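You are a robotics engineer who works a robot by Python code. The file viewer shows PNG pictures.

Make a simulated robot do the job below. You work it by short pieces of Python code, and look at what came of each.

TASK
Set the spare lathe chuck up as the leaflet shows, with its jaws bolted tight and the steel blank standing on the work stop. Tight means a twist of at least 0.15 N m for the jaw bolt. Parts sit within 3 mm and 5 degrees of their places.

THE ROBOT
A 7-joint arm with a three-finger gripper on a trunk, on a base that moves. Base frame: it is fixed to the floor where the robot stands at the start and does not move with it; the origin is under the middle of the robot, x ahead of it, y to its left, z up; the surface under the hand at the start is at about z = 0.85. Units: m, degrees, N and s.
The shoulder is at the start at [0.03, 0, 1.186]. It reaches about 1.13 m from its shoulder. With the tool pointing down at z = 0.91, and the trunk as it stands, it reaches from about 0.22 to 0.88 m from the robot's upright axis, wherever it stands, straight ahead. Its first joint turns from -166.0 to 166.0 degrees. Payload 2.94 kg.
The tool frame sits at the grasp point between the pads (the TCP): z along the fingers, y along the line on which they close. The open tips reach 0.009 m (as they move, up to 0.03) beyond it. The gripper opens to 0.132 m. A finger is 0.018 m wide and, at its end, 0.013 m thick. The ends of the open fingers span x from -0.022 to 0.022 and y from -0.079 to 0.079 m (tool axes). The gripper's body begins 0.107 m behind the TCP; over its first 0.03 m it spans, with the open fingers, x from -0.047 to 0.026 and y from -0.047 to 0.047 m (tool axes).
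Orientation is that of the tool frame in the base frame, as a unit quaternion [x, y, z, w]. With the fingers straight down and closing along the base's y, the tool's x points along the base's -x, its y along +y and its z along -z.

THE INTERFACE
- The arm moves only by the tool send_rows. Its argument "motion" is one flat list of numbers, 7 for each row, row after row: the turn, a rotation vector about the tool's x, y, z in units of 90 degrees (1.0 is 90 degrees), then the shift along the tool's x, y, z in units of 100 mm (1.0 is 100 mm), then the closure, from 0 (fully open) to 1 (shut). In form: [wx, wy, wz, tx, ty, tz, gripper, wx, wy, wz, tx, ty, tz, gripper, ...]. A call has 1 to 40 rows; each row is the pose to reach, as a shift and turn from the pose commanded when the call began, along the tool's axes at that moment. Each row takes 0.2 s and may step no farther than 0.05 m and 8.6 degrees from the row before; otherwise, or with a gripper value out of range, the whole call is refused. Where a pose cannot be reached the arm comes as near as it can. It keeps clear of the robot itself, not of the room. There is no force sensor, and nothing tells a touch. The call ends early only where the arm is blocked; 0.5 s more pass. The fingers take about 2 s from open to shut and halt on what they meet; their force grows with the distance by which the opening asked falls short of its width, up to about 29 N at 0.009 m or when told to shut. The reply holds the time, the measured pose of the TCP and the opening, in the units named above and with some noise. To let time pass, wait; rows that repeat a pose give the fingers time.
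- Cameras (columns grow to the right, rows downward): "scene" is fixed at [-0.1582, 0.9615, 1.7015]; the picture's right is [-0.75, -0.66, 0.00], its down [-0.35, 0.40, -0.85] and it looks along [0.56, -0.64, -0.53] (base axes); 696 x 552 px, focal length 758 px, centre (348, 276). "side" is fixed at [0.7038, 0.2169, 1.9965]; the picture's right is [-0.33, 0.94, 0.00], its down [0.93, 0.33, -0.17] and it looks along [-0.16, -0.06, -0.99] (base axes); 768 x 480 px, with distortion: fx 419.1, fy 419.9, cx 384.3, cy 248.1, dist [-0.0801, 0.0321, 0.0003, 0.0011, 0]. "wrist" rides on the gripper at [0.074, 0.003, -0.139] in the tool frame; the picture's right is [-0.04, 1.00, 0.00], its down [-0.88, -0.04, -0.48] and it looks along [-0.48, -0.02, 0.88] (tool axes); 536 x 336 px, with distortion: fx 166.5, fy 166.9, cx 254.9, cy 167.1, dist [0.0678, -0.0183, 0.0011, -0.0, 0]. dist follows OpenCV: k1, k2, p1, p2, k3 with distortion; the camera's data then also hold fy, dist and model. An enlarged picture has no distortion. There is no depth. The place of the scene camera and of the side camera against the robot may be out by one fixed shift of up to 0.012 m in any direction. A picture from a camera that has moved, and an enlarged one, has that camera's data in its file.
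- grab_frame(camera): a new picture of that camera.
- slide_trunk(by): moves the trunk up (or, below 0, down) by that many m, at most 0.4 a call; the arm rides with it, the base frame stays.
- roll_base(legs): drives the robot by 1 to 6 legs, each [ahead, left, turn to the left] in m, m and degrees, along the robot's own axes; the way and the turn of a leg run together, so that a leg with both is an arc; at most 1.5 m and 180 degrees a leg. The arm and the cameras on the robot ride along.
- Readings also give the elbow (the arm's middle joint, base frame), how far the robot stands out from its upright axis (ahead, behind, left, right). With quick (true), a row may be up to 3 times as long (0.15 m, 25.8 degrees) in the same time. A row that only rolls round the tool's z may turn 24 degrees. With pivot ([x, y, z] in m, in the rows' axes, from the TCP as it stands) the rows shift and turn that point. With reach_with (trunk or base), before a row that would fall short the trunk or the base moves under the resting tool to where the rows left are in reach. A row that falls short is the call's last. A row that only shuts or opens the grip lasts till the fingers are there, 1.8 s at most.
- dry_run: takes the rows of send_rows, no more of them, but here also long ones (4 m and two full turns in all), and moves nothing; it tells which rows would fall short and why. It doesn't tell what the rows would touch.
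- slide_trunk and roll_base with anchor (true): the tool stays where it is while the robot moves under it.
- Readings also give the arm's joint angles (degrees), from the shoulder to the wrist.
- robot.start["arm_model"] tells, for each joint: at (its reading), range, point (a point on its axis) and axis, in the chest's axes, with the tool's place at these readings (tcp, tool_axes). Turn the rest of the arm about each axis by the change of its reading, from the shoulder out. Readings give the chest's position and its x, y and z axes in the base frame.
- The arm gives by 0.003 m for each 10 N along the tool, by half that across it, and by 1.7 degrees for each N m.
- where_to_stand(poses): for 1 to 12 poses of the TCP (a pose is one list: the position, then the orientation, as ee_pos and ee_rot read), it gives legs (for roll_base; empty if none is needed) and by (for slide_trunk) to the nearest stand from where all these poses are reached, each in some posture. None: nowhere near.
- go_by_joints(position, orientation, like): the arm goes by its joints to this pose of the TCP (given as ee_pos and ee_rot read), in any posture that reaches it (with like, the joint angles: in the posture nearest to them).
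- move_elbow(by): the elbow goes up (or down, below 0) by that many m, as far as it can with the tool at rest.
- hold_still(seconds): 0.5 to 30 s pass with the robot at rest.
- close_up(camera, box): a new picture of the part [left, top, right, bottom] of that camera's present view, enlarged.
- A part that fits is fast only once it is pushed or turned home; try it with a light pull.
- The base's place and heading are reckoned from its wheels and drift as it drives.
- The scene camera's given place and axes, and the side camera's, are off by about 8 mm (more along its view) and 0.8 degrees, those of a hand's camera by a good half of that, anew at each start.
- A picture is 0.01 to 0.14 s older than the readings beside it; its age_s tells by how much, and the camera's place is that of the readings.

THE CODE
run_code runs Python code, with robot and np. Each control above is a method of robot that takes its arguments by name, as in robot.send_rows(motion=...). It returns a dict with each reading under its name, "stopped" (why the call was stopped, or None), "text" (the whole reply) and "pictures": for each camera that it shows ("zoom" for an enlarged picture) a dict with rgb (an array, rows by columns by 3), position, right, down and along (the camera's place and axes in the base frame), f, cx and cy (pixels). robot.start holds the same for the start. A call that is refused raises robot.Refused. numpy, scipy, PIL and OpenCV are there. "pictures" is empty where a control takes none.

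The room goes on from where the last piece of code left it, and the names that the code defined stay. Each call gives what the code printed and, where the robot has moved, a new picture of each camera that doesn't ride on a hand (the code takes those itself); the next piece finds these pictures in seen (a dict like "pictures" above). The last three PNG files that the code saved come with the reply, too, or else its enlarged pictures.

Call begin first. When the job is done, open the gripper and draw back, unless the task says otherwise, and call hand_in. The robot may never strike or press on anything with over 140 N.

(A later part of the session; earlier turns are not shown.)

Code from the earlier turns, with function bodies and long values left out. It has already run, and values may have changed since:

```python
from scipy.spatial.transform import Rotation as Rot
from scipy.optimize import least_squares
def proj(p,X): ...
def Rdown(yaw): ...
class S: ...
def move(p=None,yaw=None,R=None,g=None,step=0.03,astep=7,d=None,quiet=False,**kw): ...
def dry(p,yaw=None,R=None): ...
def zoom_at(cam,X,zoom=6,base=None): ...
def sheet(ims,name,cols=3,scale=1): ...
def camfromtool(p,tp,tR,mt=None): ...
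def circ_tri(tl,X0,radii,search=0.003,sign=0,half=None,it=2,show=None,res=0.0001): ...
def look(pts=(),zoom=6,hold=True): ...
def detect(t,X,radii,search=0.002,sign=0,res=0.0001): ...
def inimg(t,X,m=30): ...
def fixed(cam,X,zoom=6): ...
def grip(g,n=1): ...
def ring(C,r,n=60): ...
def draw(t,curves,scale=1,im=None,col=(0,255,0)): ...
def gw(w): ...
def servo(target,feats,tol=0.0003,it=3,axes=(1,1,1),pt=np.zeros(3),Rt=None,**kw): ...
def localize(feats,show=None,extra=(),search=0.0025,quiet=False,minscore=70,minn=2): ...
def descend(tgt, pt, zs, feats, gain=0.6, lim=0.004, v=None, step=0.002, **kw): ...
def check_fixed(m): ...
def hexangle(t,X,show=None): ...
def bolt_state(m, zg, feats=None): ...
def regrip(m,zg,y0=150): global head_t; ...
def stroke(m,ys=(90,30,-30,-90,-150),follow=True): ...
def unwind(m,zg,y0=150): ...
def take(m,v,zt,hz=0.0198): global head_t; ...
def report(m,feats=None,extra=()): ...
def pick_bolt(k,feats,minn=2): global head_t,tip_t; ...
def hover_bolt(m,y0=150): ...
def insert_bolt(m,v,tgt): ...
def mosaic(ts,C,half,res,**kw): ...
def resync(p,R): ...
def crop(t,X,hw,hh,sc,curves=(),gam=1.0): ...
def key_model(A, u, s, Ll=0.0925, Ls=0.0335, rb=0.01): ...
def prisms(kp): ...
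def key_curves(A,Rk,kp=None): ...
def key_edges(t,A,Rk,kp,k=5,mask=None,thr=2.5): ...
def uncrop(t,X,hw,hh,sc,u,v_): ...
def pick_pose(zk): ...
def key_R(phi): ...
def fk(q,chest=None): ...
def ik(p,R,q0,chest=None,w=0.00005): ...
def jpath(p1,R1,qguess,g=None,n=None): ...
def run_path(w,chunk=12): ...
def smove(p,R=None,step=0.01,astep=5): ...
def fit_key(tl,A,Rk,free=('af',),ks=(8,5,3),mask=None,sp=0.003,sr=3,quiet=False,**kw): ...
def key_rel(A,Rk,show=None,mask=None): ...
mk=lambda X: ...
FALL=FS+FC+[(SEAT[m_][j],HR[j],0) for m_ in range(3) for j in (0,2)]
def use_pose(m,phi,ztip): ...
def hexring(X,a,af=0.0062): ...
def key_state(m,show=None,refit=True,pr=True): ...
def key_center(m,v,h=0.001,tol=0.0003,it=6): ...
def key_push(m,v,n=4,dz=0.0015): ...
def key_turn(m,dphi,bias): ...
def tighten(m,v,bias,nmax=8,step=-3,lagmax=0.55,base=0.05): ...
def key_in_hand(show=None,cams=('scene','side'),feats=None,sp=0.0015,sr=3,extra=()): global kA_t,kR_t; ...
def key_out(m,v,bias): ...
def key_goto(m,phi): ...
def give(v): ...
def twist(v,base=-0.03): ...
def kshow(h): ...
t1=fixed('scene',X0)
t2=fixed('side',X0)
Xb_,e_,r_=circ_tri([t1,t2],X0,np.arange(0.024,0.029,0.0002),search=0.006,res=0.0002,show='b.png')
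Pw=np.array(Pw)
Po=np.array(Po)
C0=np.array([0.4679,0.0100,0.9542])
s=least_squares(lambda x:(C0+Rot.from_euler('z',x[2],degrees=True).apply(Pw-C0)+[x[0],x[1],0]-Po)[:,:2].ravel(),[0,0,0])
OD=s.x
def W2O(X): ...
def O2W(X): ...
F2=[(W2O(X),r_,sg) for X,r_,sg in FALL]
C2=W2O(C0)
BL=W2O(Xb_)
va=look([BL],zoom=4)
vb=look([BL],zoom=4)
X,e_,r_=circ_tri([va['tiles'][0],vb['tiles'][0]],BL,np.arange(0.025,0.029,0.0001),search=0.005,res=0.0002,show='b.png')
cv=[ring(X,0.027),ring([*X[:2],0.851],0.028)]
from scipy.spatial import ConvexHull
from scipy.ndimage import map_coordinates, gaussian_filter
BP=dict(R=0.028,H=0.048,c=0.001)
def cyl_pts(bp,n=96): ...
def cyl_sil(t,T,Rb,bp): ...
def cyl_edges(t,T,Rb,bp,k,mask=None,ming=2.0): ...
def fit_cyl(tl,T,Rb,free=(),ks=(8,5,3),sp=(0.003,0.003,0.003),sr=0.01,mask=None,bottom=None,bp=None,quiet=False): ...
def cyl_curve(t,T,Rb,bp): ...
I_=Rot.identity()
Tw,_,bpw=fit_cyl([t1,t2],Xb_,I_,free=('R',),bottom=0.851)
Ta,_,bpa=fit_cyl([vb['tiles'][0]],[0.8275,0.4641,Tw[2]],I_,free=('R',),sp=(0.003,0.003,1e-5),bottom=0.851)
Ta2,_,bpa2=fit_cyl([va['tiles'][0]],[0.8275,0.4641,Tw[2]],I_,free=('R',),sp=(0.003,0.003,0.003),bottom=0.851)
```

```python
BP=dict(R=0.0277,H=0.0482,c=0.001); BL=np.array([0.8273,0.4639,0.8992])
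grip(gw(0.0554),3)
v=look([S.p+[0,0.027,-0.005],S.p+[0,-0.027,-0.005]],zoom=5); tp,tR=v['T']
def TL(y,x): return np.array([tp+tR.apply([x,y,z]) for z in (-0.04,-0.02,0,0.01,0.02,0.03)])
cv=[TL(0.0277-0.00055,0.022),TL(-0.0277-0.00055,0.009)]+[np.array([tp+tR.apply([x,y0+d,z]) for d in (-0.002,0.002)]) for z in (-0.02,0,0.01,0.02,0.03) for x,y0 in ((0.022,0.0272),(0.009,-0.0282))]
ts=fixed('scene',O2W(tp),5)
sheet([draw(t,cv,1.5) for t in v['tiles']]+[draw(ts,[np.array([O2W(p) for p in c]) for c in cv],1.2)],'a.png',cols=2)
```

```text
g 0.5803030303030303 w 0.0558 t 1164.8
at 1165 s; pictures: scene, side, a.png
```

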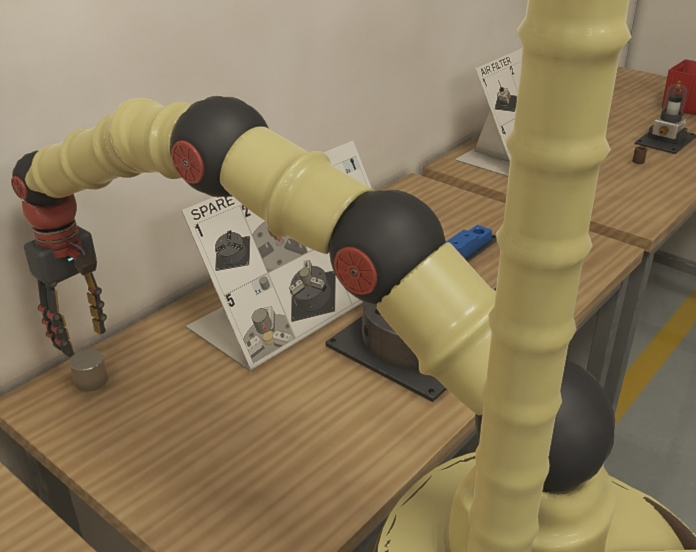

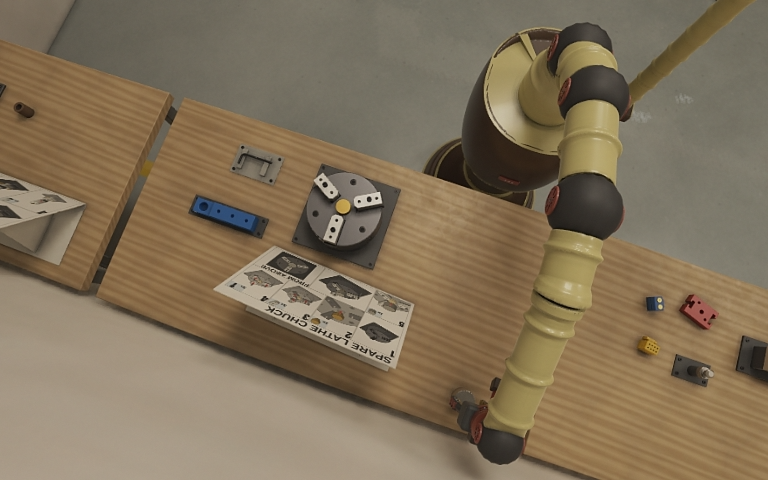

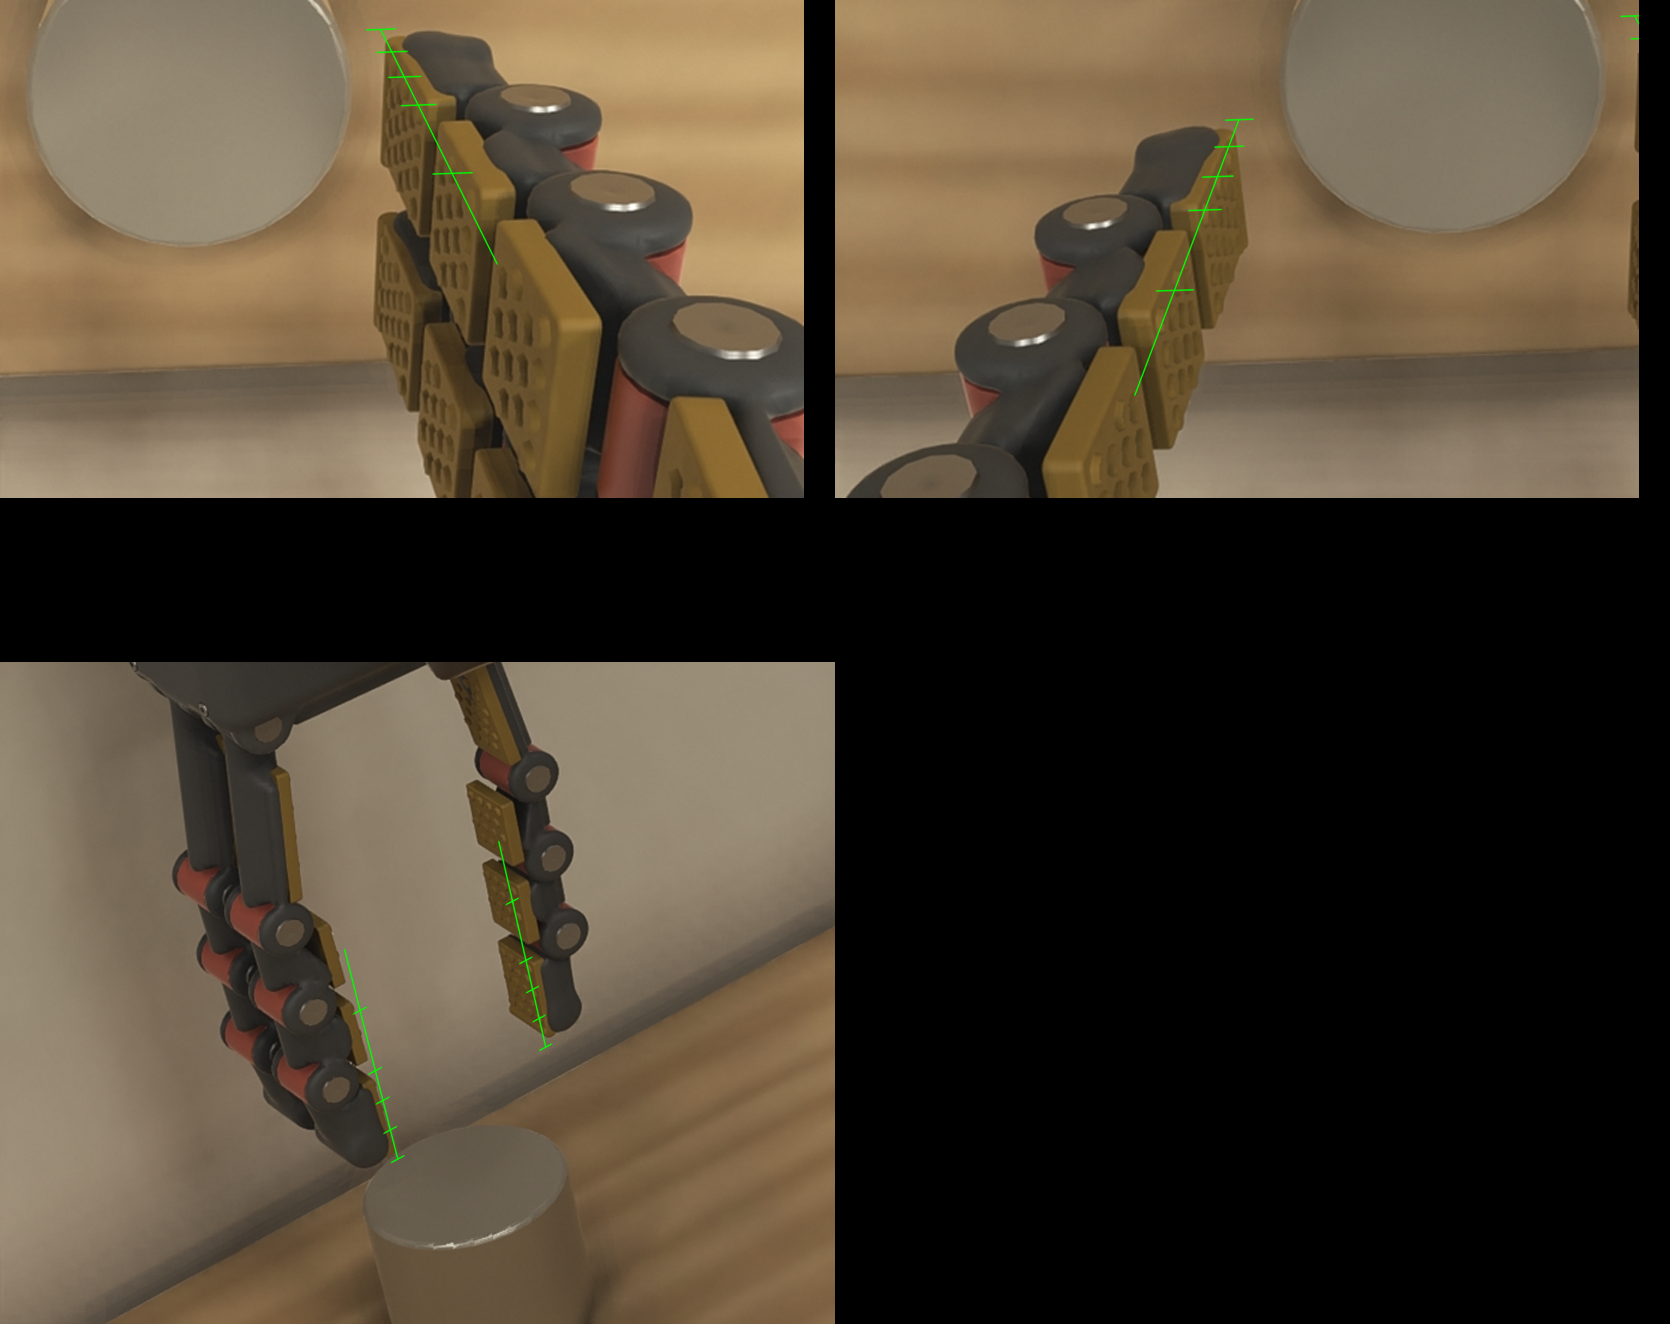

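```python
grip(gw(0.078),3)
def blank_rel(show=None):
    v=look([BL],zoom=3.5); tp,tR=v['T']; t=v['tiles'][0]
    T,_,_=fit_cyl([t],BL,I_,sp=(0.003,0.003,0.001),mask=lambda t,X: X[2]>-0.012 or abs(X[1])<0.02,quiet=False)
    rel=tR.inv().apply(T-tp); print('blank top in tool mm',(rel*1000).round(2),'true-cmd',((tp-S.p)*1000).round(1),'rot',(tR*S.R.inv()).as_rotvec(degrees=True).round(2))
    if show:
        ts=fixed('scene',Tw,6); sheet([draw(t,cyl_curve(t,T,I_,BP),1.5),crop(ts,Tw-[0,0,0.01],400,280,1.6,cyl_curve(ts,Tw,I_,BP),0.8)],show,cols=2)
    return rel,v
move([BL[0],BL[1]+0.0005,0.935],step=0.006,quiet=True); rel,v=blank_rel()
def corr_to(rel,z): 
    d=S.R.apply(rel-np.array([0,-0.00055,z])); return d
move(d=corr_to(rel,0.015),step=0.005,quiet=True); rel,v=blank_rel()
move(d=corr_to(rel,-0.0005),step=0.004,quiet=True); rel,v=blank_rel('a.png')
```

```text
g 0.40909090909090917 w 0.0786 t 1166.4
cyl n [86] med px [0.38] shift [ 1.47 -0.69 -1.06] tilt [-0. -0.] {'R': 27.7, 'H': 48.2, 'c': 1.0}
blank top in tool mm [-1.28 -0.66 36.66] true-cmd [ 0.3 -0.4 -0.2] rot [-0.2   0.19 -0.  ]
cyl n [86] med px [0.42] shift [ 2.46 -0.24 -1.61] tilt [0. 0.] {'R': 27.7, 'H': 48.2, 'c': 1.0}
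blank top in tool mm [-0.26 -1.27 15.46] true-cmd [ 1.   0.7 -0.3] rot [-0.19  0.17 -0.04]
cyl n [83] med px [0.45] shift [ 2.12 -0.69 -0.79] tilt [0. 0.] {'R': 27.7, 'H': 48.2, 'c': 1.0}
blank top in tool mm [ 0.43 -0.32 -1.16] true-cmd [ 1.  -0.  -0.1] rot [-0.24  0.2  -0.05]
at 1172 s; pictures: scene, side, a.png
```

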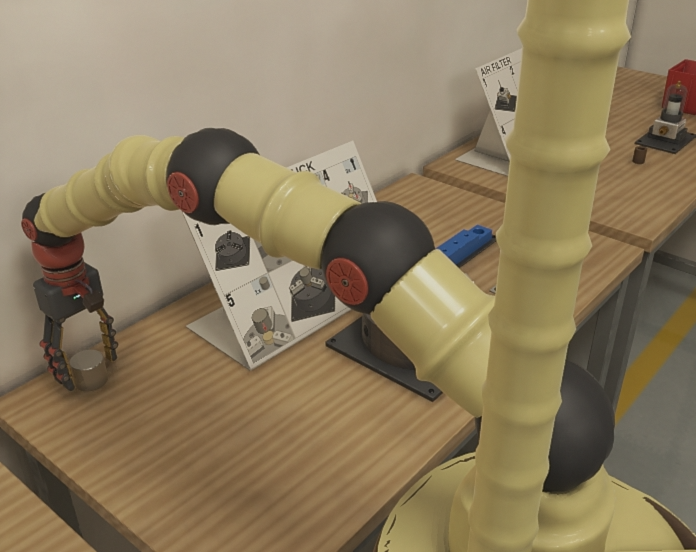

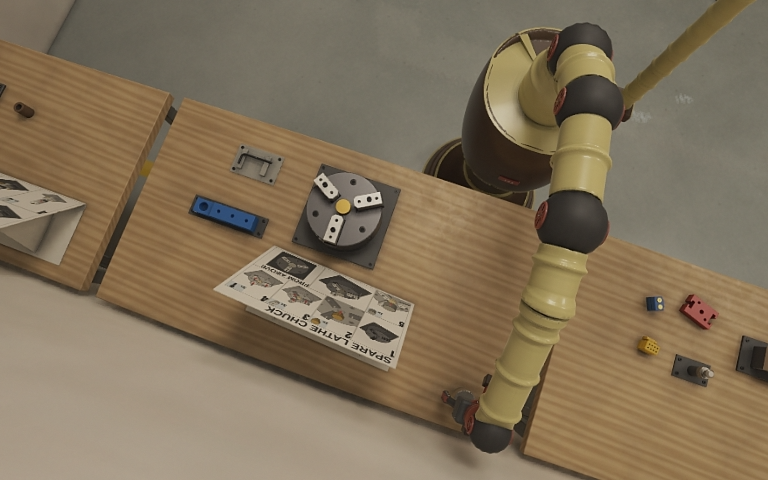

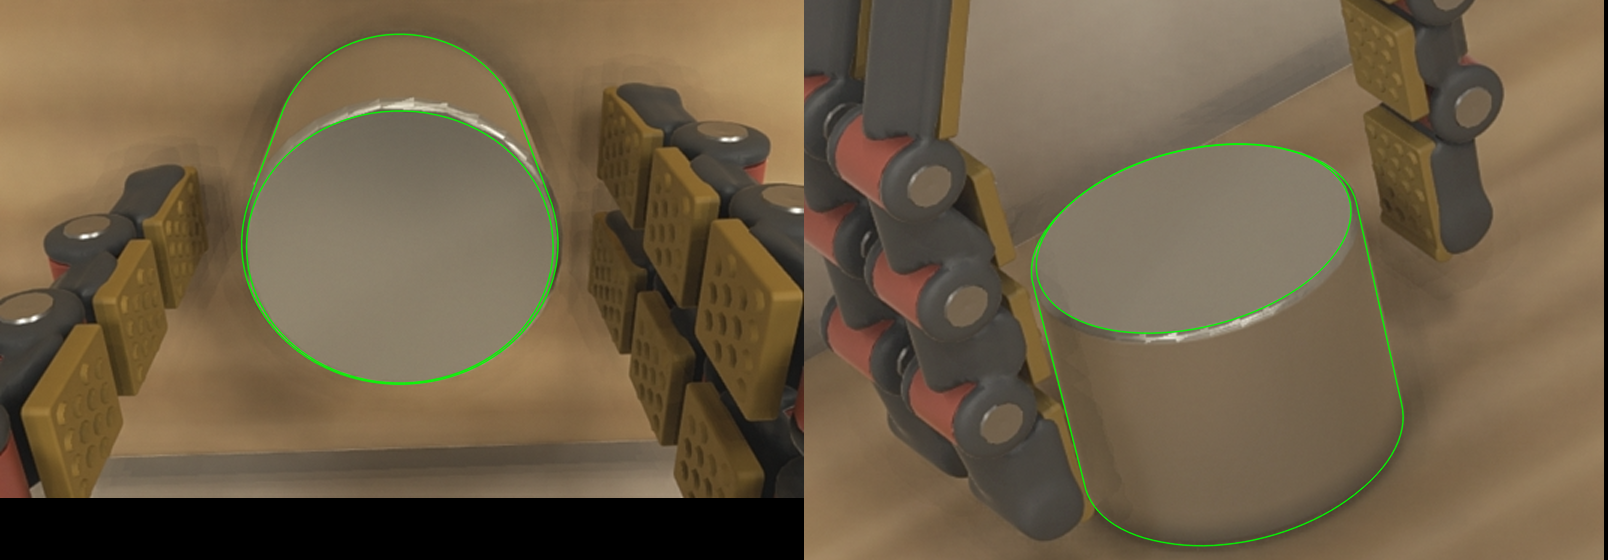

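```python
move(d=[-0.0003,0,0.0008],step=0.002,quiet=True)
grip(gw(0.060),3); grip(1.0,5)
rel,v=blank_rel()
move(d=[0,0,0.012],step=0.003)
BL0=BL.copy(); BL=BL+[0.001,0,0.009]
bT_t=rel.copy(); bR_t=S.R.inv()
def blank_in_hand(show=None,feats=None,cams=('scene','side'),sr=1.5,ks=(8,5,3)):
    global bT_t,bR_t
    X=S.p+S.R.apply(bT_t)
    v=localize(feats,quiet=True) if feats else look([])
    tp,tR=v['T']; t=zoom_at('wrist',X-[0,0,0.008],3.5,v['base']); t=camfromtool(t,tp,tR)
    T=tp+tR.apply(bT_t); Rb=tR*bR_t
    fx=[]
    for c in cams:
        f_=fixed(c,O2W(T)-[0,0,0.02]); f_=dict(f_); Rz=Rot.from_euler('z',OD[2],degrees=True)
        f_['position']=W2O(f_['position'])
        for k in ('right','down','along'): f_[k]=Rz.apply(f_[k])
        fx.append(f_)
    T,Rb,_=fit_cyl([t]+[f_ for f_,c in zip(fx,cams) if feats and c=='scene'],T,Rb,sr=sr,ks=ks,sp=(0.002,0.002,0.002),mask=lambda tt,X: True)
    bT_t=tR.inv().apply(T-tp); bR_t=tR.inv()*Rb; ax=Rb.apply([0,0,1]); B=T-ax*BP['H']
    print('top in tool',(bT_t*1000).round(2),'lean deg',np.degrees(ax[:2]).round(2),'bottom',B.round(4),'true-cmd',((tp-S.p)*1000).round(1),'rot',(tR*S.R.inv()).as_rotvec(degrees=True).round(2),'w',S.last['grip_width'])
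    if show: sheet([draw(t,cyl_curve(t,T,Rb,BP),1.5)]+[crop(f_,T-[0,0,0.025],400,280,1.6 if c=='scene' else 2.4,cyl_curve(f_,T,Rb,BP),0.75) for f_,c in zip(fx,cams)],show,cols=2)
    v.update(Tb=T,Rb=Rb,B=B,ax=ax); return v
v=blank_in_hand('a.png')
```

```text
g 0.5454545454545454 w 0.0604 t 1173.8
g 1.0 w 0.0546 t 1175.8
cyl n [85] med px [0.54] shift [ 1.42 -0.57 -1.63] tilt [ 0. -0.] {'R': 27.7, 'H': 48.2, 'c': 1.0}
blank top in tool mm [ 0.4  -0.59 -0.28] true-cmd [ 0.6  0.3 -0.9] rot [-0.13  0.1  -0.04]
p [0.8279 0.4628 0.9104] err mm [-0.6453 -0.7746  0.219 ] yaw 0.00 rot err [-0.11  0.23  0.  ] w 0.0546 J [-3.3, 57.9, 12.8, 49.0, -0.1, 60.0, 3.5]
cyl n [115] med px [0.35] shift [-0.05 -0.23  0.68] tilt [0.95 1.44] {'R': 27.7, 'H': 48.2, 'c': 1.0}
top in tool [ 0.45 -0.82 -0.96] lean deg [ 1.63 -0.84] bottom [0.8265 0.4626 0.8626] true-cmd [-0.2 -0.8 -0.3] rot [-0.11  0.19 -0.02] w 0.0546
at 1178 s; pictures: scene, side, a.png
```

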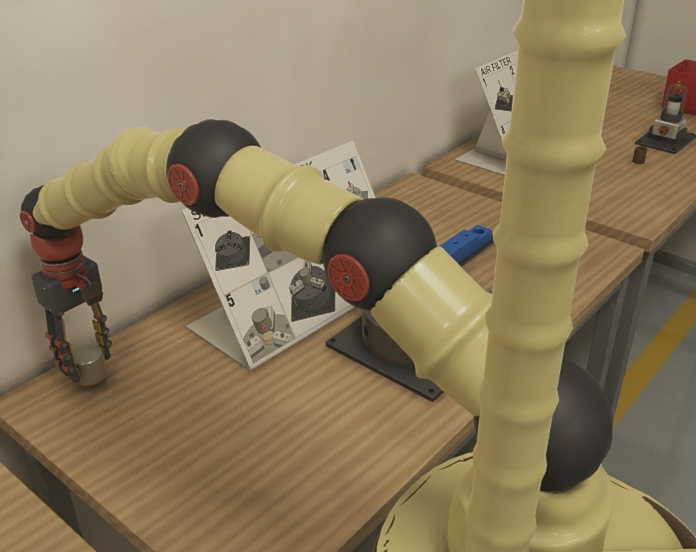

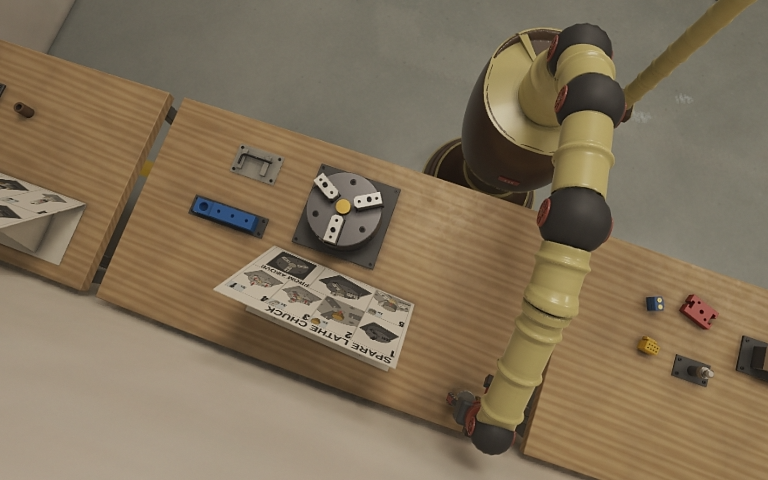

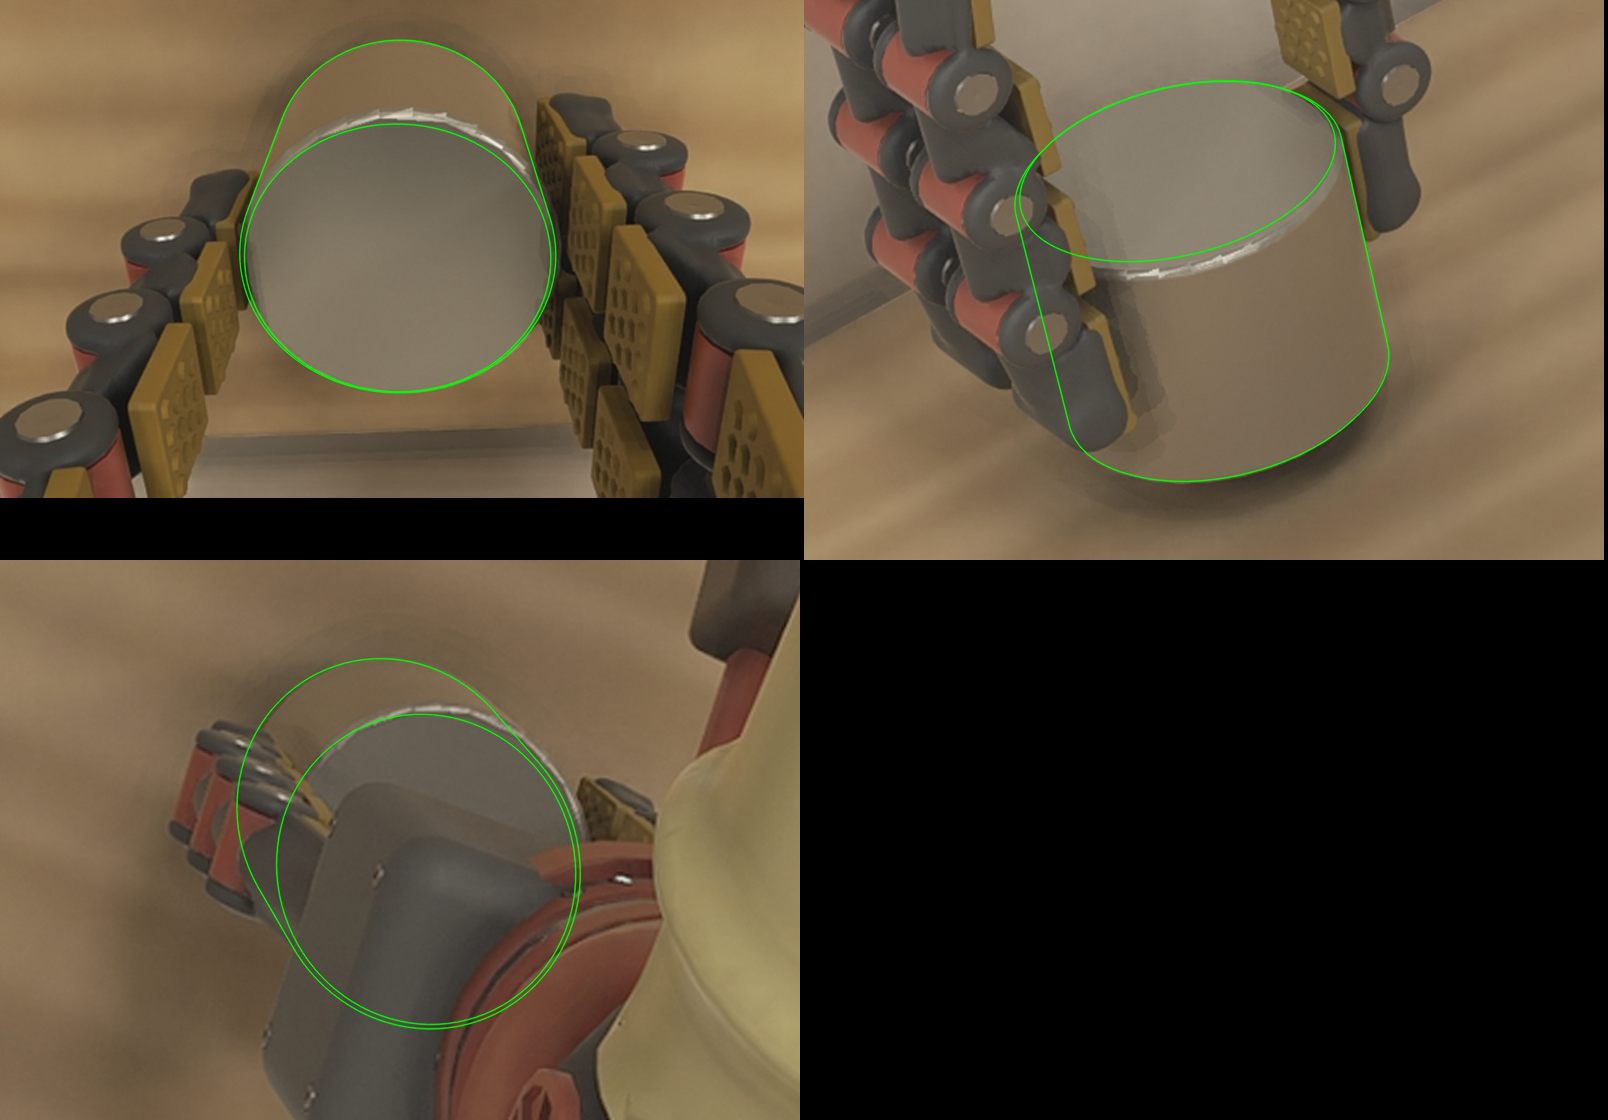

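```python
bT_t=rel.copy(); bR_t=S.R.inv()
S.last=robot.hold_still(seconds=2); v=blank_in_hand(sr=0.01,cams=())
smove([0.80,0.464,0.95],step=0.008)
smove([0.55,0.45,1.05],step=0.012); v=blank_in_hand(sr=0.01,cams=())
smove([0.48,0.25,1.07],step=0.012)
smove([C2[0],C2[1],1.07],step=0.012)
smove([C2[0],C2[1],1.04],step=0.006)
v=blank_in_hand('a.png',feats=F2[1:],sr=1)
```

```text
cyl n [103] med px [0.17] shift [-1.4   0.46  2.04] tilt [ 0. -0.] {'R': 27.7, 'H': 48.2, 'c': 1.0}
top in tool [ 1.81 -0.13 -2.32] lean deg [0.19 0.11] bottom [0.8266 0.4625 0.8634] true-cmd [ 0.  -0.9 -0.9] rot [-0.11  0.19 -0.02] w 0.0546
p [0.7997 0.4634 0.9499] err mm [-0.3 -0.6 -0.1] yaw 0.00 rot err [-0.11  0.11  0.  ] w 0.0546 J [-3.5, 49.7, 15.2, 56.3, -0.1, 58.5, 3.7]
p [0.5506 0.4508 1.0505] err mm [0.6 0.8 0.5] yaw 0.00 rot err [-0.11  0.11  0.  ] w 0.0546 J [-3.8, 7.9, 27.4, 99.1, -0.1, 45.5, 4.0]
cyl n [109] med px [0.36] shift [ 0.23 -0.03 -0.57] tilt [ 0. -0.] {'R': 27.7, 'H': 48.2, 'c': 1.0}
top in tool [ 1.58 -0.17 -1.75] lean deg [0.12 0.08] bottom [0.5471 0.4492 1.004 ] true-cmd [-1.3 -0.6  0.5] rot [-0.08  0.12 -0.03] w 0.0546
p [0.4813 0.25   1.0686] err mm [ 1.3  0.  -1.4] yaw 0.00 rot err [-0.11  0.11  0.  ] w 0.0546 J [20.1, 1.6, 27.9, 104.7, -0.1, 45.7, -19.9]
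p [0.4645 0.0082 1.0685] err mm [-1.1829 -0.91   -1.5   ] yaw 0.00 rot err [0. 0. 0.] w 0.0546 J [43.1, 16.1, 23.9, 87.6, 0.0, 52.3, -42.9]
p [0.4663 0.0082 1.0391] err mm [ 0.6171 -0.91   -0.9   ] yaw 0.00 rot err [0. 0. 0.] w 0.0546 J [43.0, 17.6, 25.3, 87.7, 0.0, 49.2, -42.8]
cyl n [107, 125] med px [0.55, 0.51] shift [ 0.06  0.1  -0.27] tilt [0.09 0.18] {'R': 27.7, 'H': 48.2, 'c': 1.0}
top in tool [ 1.52 -0.06 -1.48] lean deg [ 0.27 -0.08] bottom [0.4644 0.009  0.9936] true-cmd [ 0.4 -0.1  0.3] rot [-0.    0.08  0.  ] w 0.0546
at 1201 s; pictures: scene, side, a.png
```

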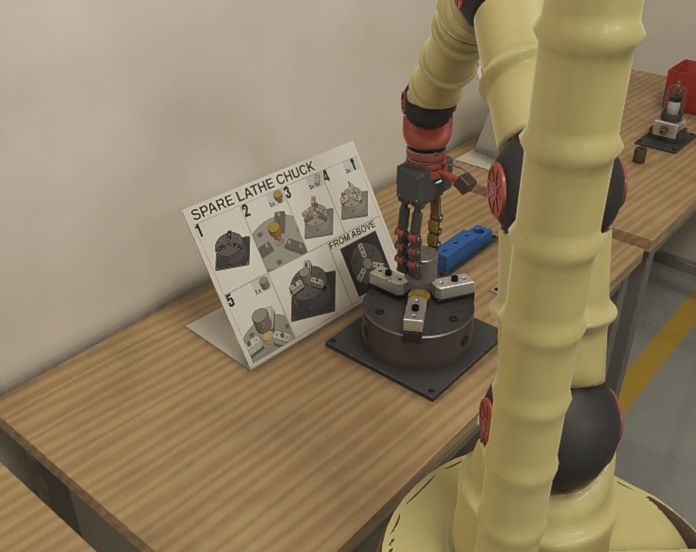

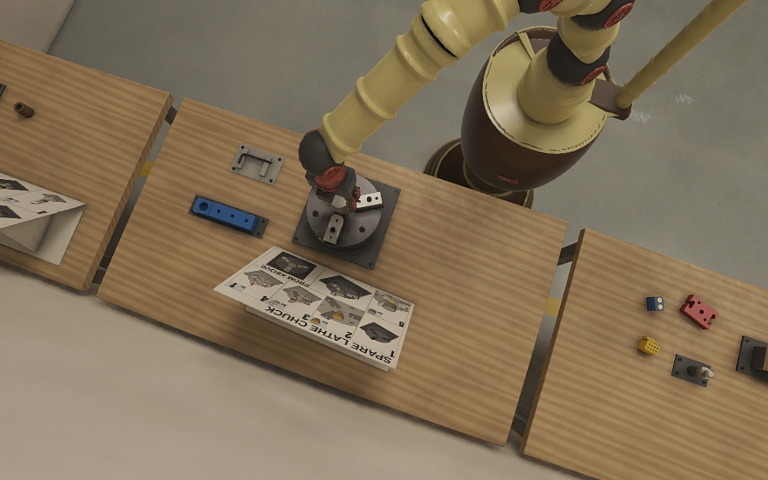

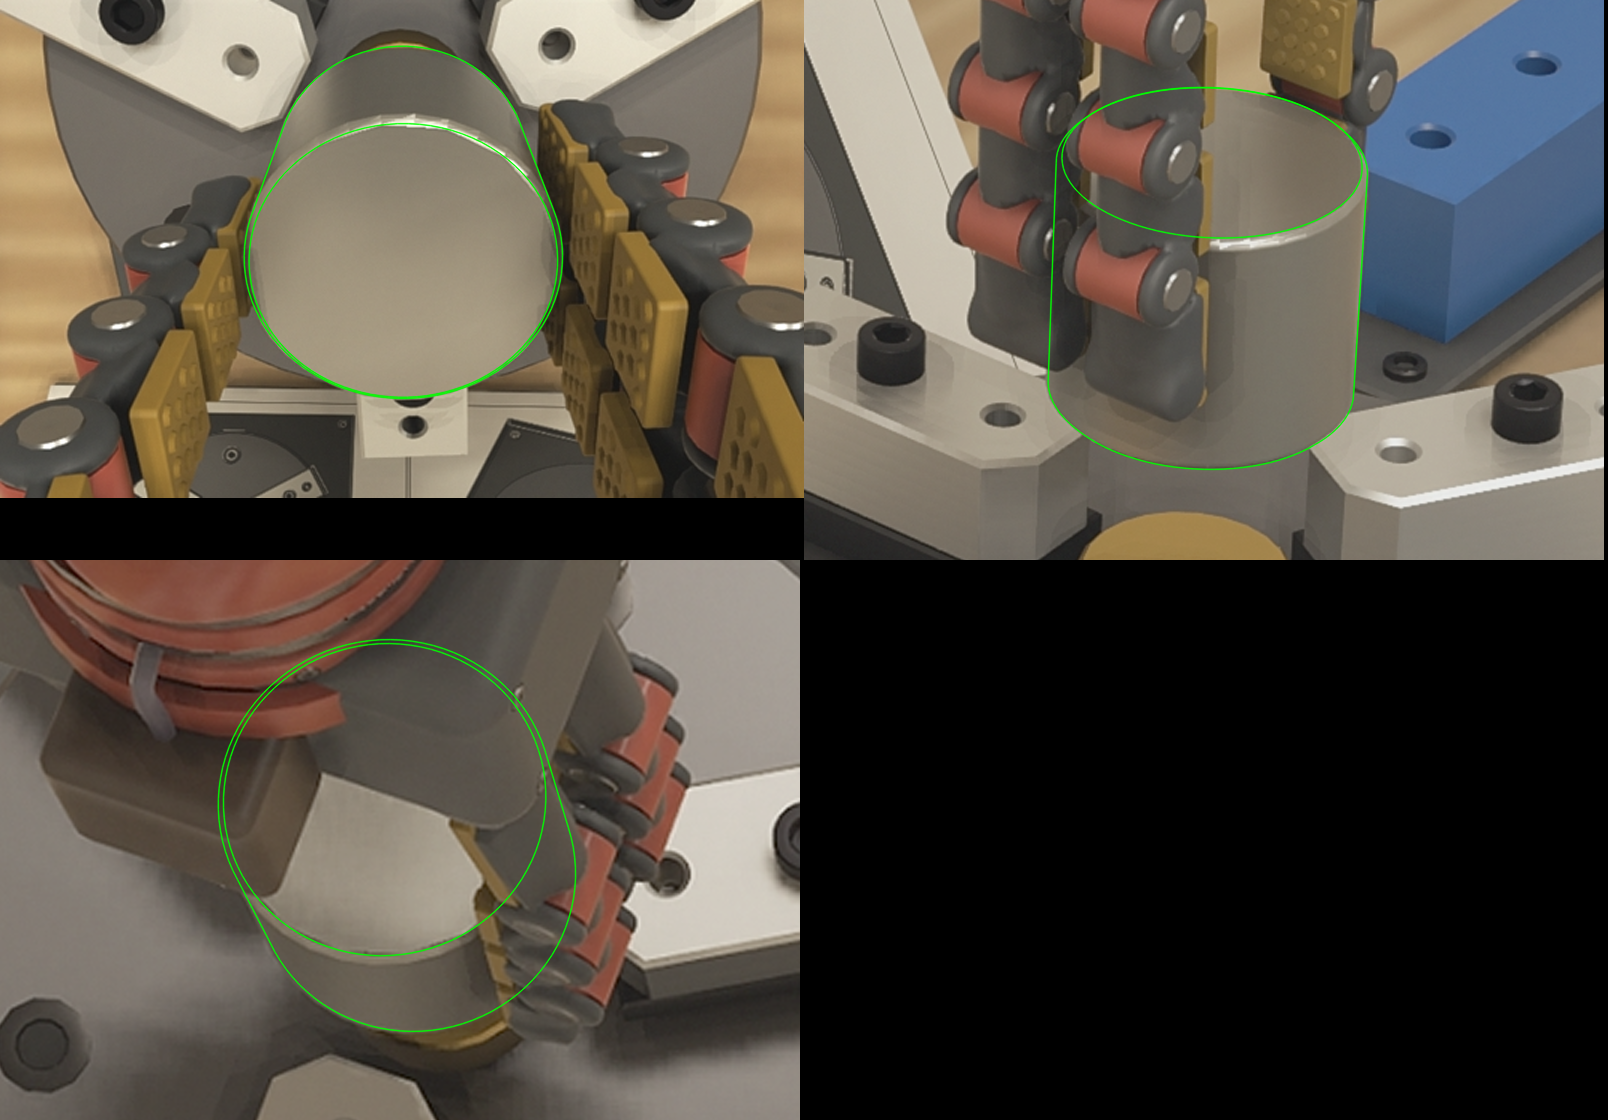

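```python
print(C2)
def bottom_t(): return bT_t-bR_t.apply([0,0,BP['H']])
move(d=np.r_[C2[:2],0.978]-v['B'],step=0.004,quiet=True)
v=blank_in_hand(feats=F2[1:],sr=0.7,ks=(4,3))
v=servo(np.r_[C2[:2],0.9735],F2[1:],pt=bottom_t(),tol=0.0004,it=4,quiet=True)
v=blank_in_hand('a.png',feats=F2[1:],sr=0.7,ks=(4,3)); print('err',((v['B']-C2)*1000).round(2))
```

```text
[0.4657 0.0091 0.9542]
cyl n [114, 121] med px [0.8, 0.38] shift [-0.02 -0.03 -0.14] tilt [ 0.02 -0.08] {'R': 27.7, 'H': 48.2, 'c': 1.0}
top in tool [ 1.55 -0.09 -1.34] lean deg [ 0.17 -0.09] bottom [0.4653 0.0094 0.9776] true-cmd [0.  0.2 0.1] rot [-0.01  0.07 -0.01] w 0.0546
servo err mm [ 0.03  0.59 -0.18] deg [0. 0. 0.]
cyl n [112, 121] med px [0.74, 0.29] shift [ 0.01  0.02 -0.  ] tilt [ 0.05 -0.07] {'R': 27.7, 'H': 48.2, 'c': 1.0}
top in tool [ 1.54 -0.07 -1.34] lean deg [ 0.13 -0.16] bottom [0.4657 0.0086 0.9736] true-cmd [ 0.1 -0.5  0.7] rot [-0.    0.1   0.02] w 0.0546
err [ 0.06 -0.56 19.36]
at 1208 s; pictures: scene, side, a.png
```

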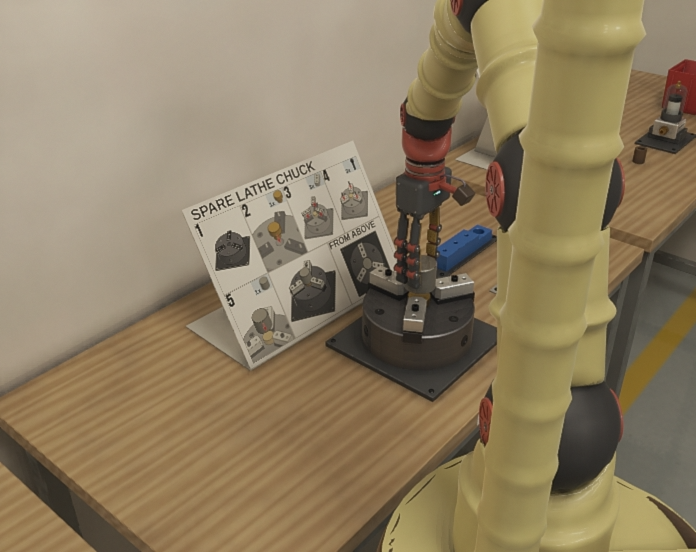

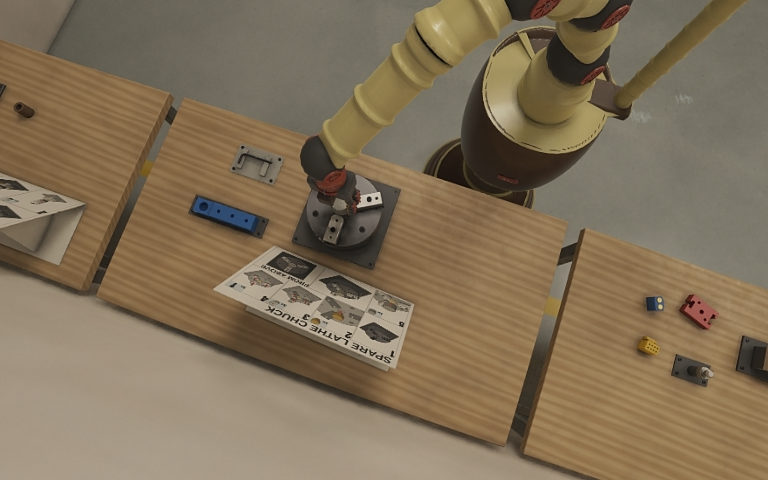

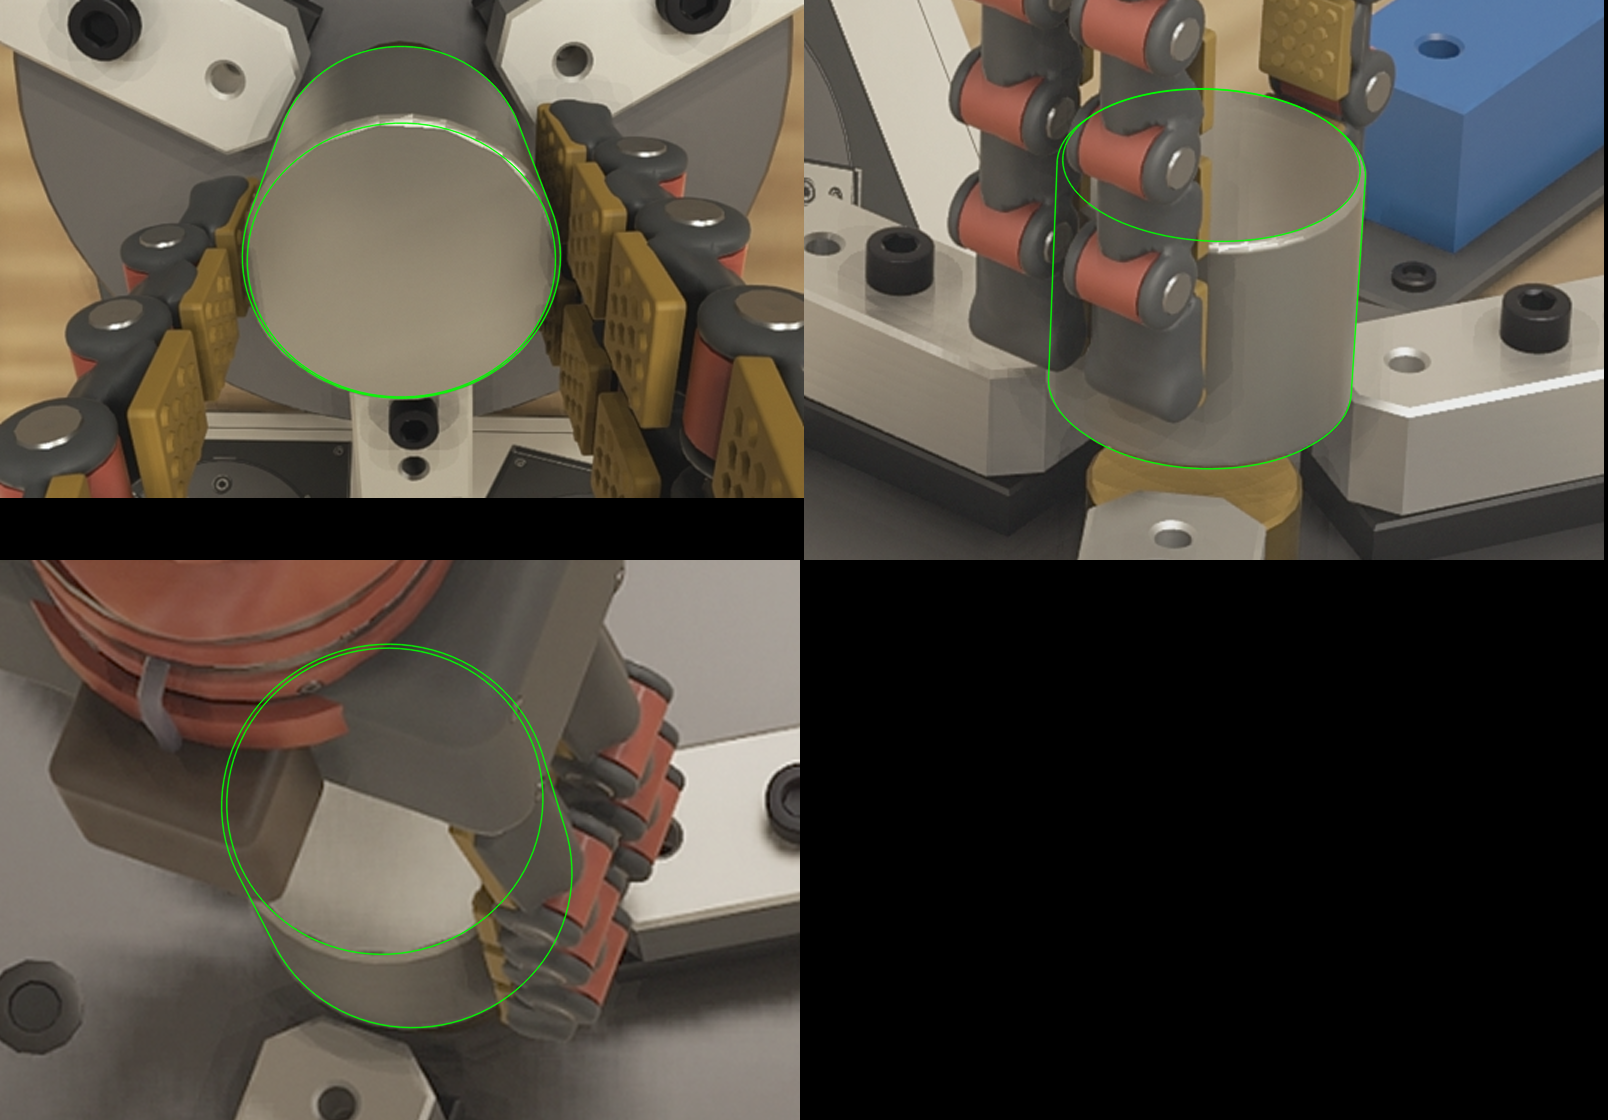

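```python
v=descend(C2,bottom_t(),[0.9715,0.9695,0.9675,0.9655,0.9625],F2[1:],v=v,lim=0.0025,gain=0.5)
v=blank_in_hand('a.png',feats=F2[1:],sr=0.7,ks=(4,3)); print('err',((v['B']-C2)*1000).round(2))
```

```text
z want 0.9715 is 0.9708 side err [0.18 0.02] true-cmd [ 0.2 -0.1  0.3] rot [-0.03  0.11  0.01] w 0.0546
z want 0.9695 is 0.9686 side err [-0.01  0.56] true-cmd [0.1 0.4 0.1] rot [-0.01  0.12  0.04] w 0.0546
z want 0.9675 is 0.9666 side err [-0.32 -0.19] true-cmd [-0.2 -0.1  0.1] rot [-0.01  0.13  0.04] w 0.0546
z want 0.9655 is 0.9648 side err [ 0.14 -0.41] true-cmd [ 0.1 -0.4  0.3] rot [0.04 0.08 0.06] w 0.0546
z want 0.9625 is 0.9619 side err [0.09 0.19] true-cmd [ 0.1 -0.   0.4] rot [0.01 0.09 0.02] w 0.0546
cyl n [110, 109] med px [0.74, 0.45] shift [-0.01  0.05  0.  ] tilt [-0.04 -0.15] {'R': 27.7, 'H': 48.2, 'c': 1.0}
top in tool [ 1.55 -0.02 -1.34] lean deg [-0.05 -0.13] bottom [0.466  0.0093 0.9618] true-cmd [ 0.2 -0.   0.3] rot [0.01 0.07 0.01] w 0.0546
err [0.27 0.18 7.6 ]
at 1214 s; pictures: scene, side, a.png
```

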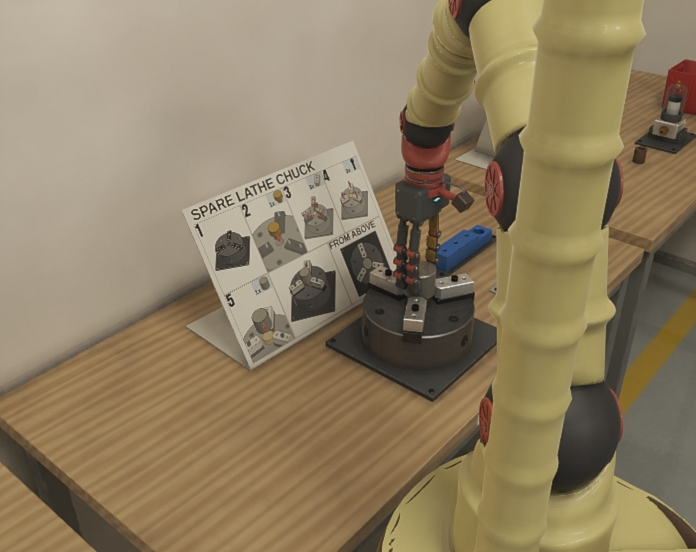

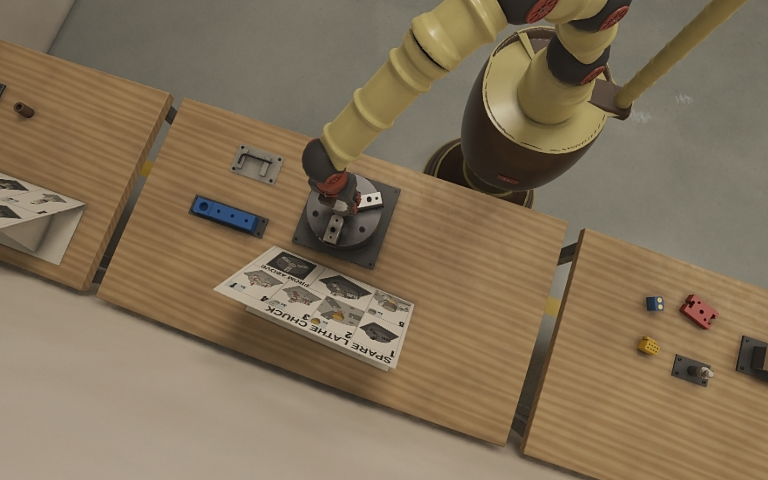

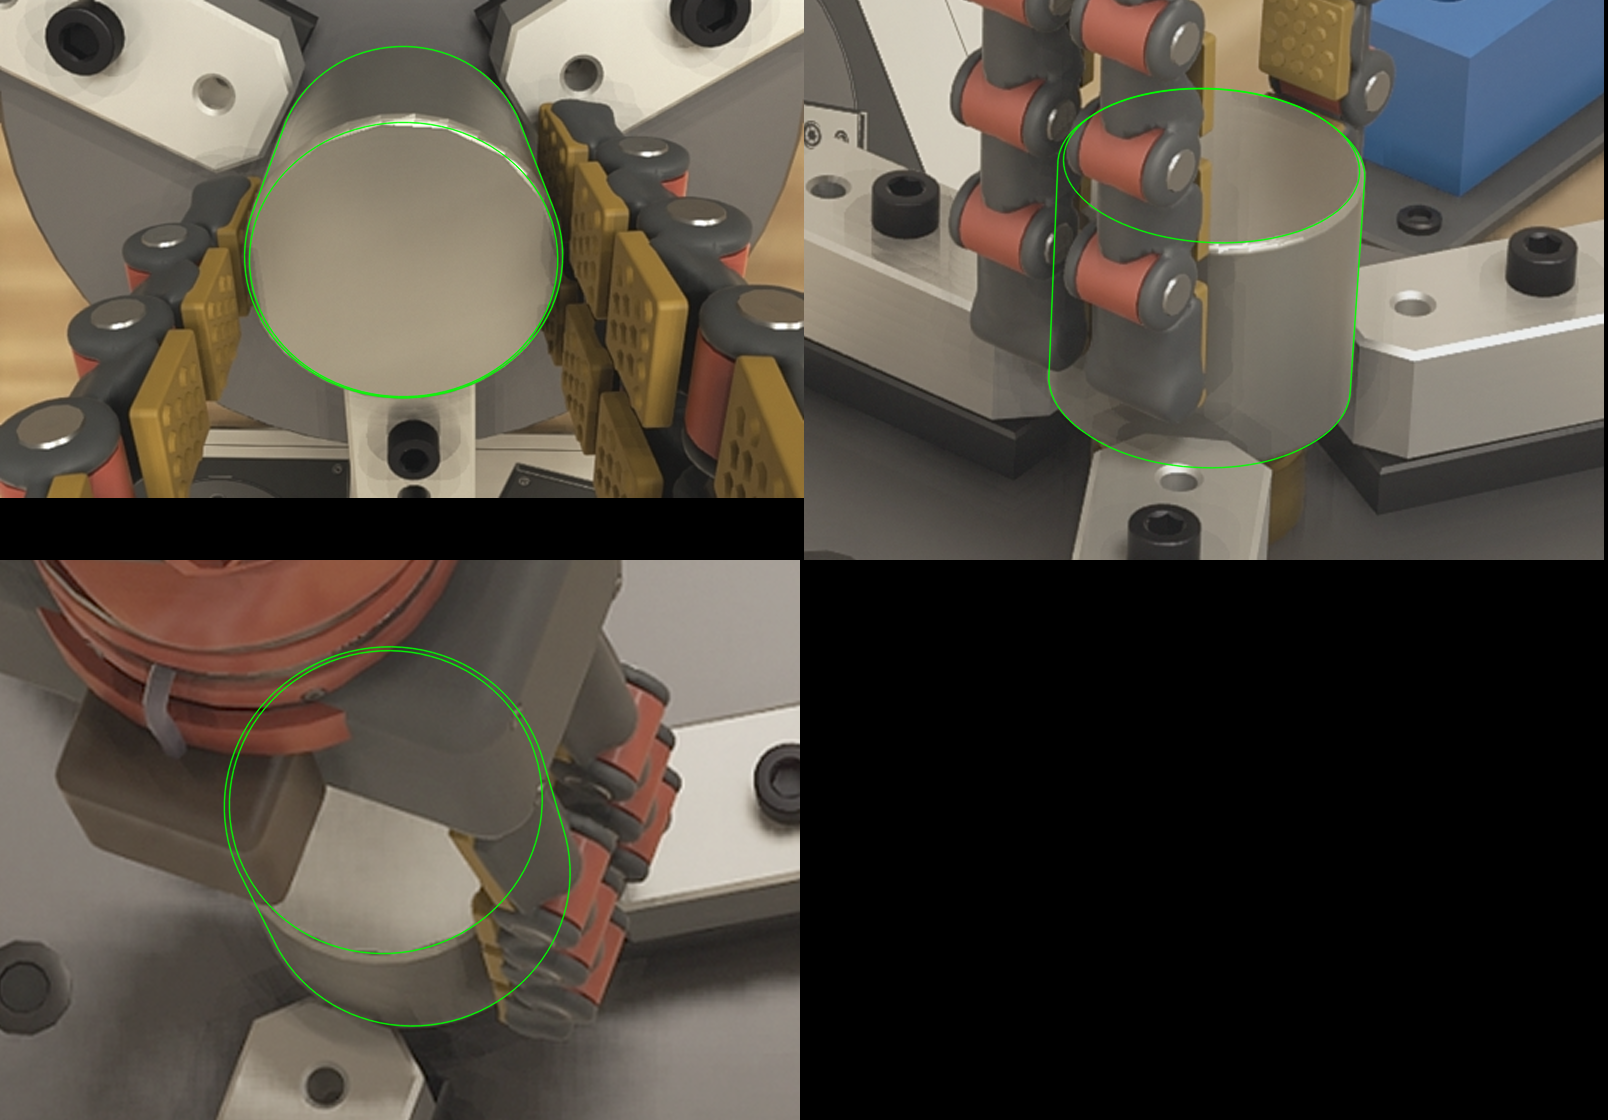

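```python
v=descend(C2,bottom_t(),[0.9590,0.9565,0.9550,0.9540,0.9530],F2[1:],v=v,lim=0.0017,gain=0.5,step=0.0015)
v=blank_in_hand('a.png',feats=F2[1:],sr=0.7,ks=(4,3)); print('err',((v['B']-C2)*1000).round(2))
```

```text
z want 0.9590 is 0.9578 side err [ 0.45 -0.53] true-cmd [ 0.6 -0.7 -0.2] rot [0.02 0.26 0.03] w 0.0546
z want 0.9565 is 0.9552 side err [ 0.4  -0.12] true-cmd [ 0.7 -0.5 -0.3] rot [-0.03  0.13  0.03] w 0.0546
z want 0.9550 is 0.9546 side err [-0.01  0.35] true-cmd [ 0.5 -0.1  0.6] rot [-0.02  0.16  0.02] w 0.0546
z want 0.9540 is 0.9543 side err [-0.21 -0.56] true-cmd [ 0.3 -0.9  1.3] rot [0.04 0.1  0.04] w 0.0546
z want 0.9530 is 0.9542 side err [-0.22 -0.57] true-cmd [ 0.1 -1.1  2.2] rot [-0.07  0.09  0.05] w 0.0546
held up
cyl n [110, 106] med px [0.76, 0.46] shift [-0.07  0.   -0.13] tilt [-0.   -0.17] {'R': 27.7, 'H': 48.2, 'c': 1.0}
top in tool [ 1.63 -0.02 -1.2 ] lean deg [-0.19 -0.05] bottom [0.4655 0.0086 0.9542] true-cmd [ 0.1 -1.1  2.3] rot [-0.06  0.1   0.05] w 0.0546
err [-0.16 -0.56 -0.04]
at 1220 s; pictures: scene, side, a.png
```

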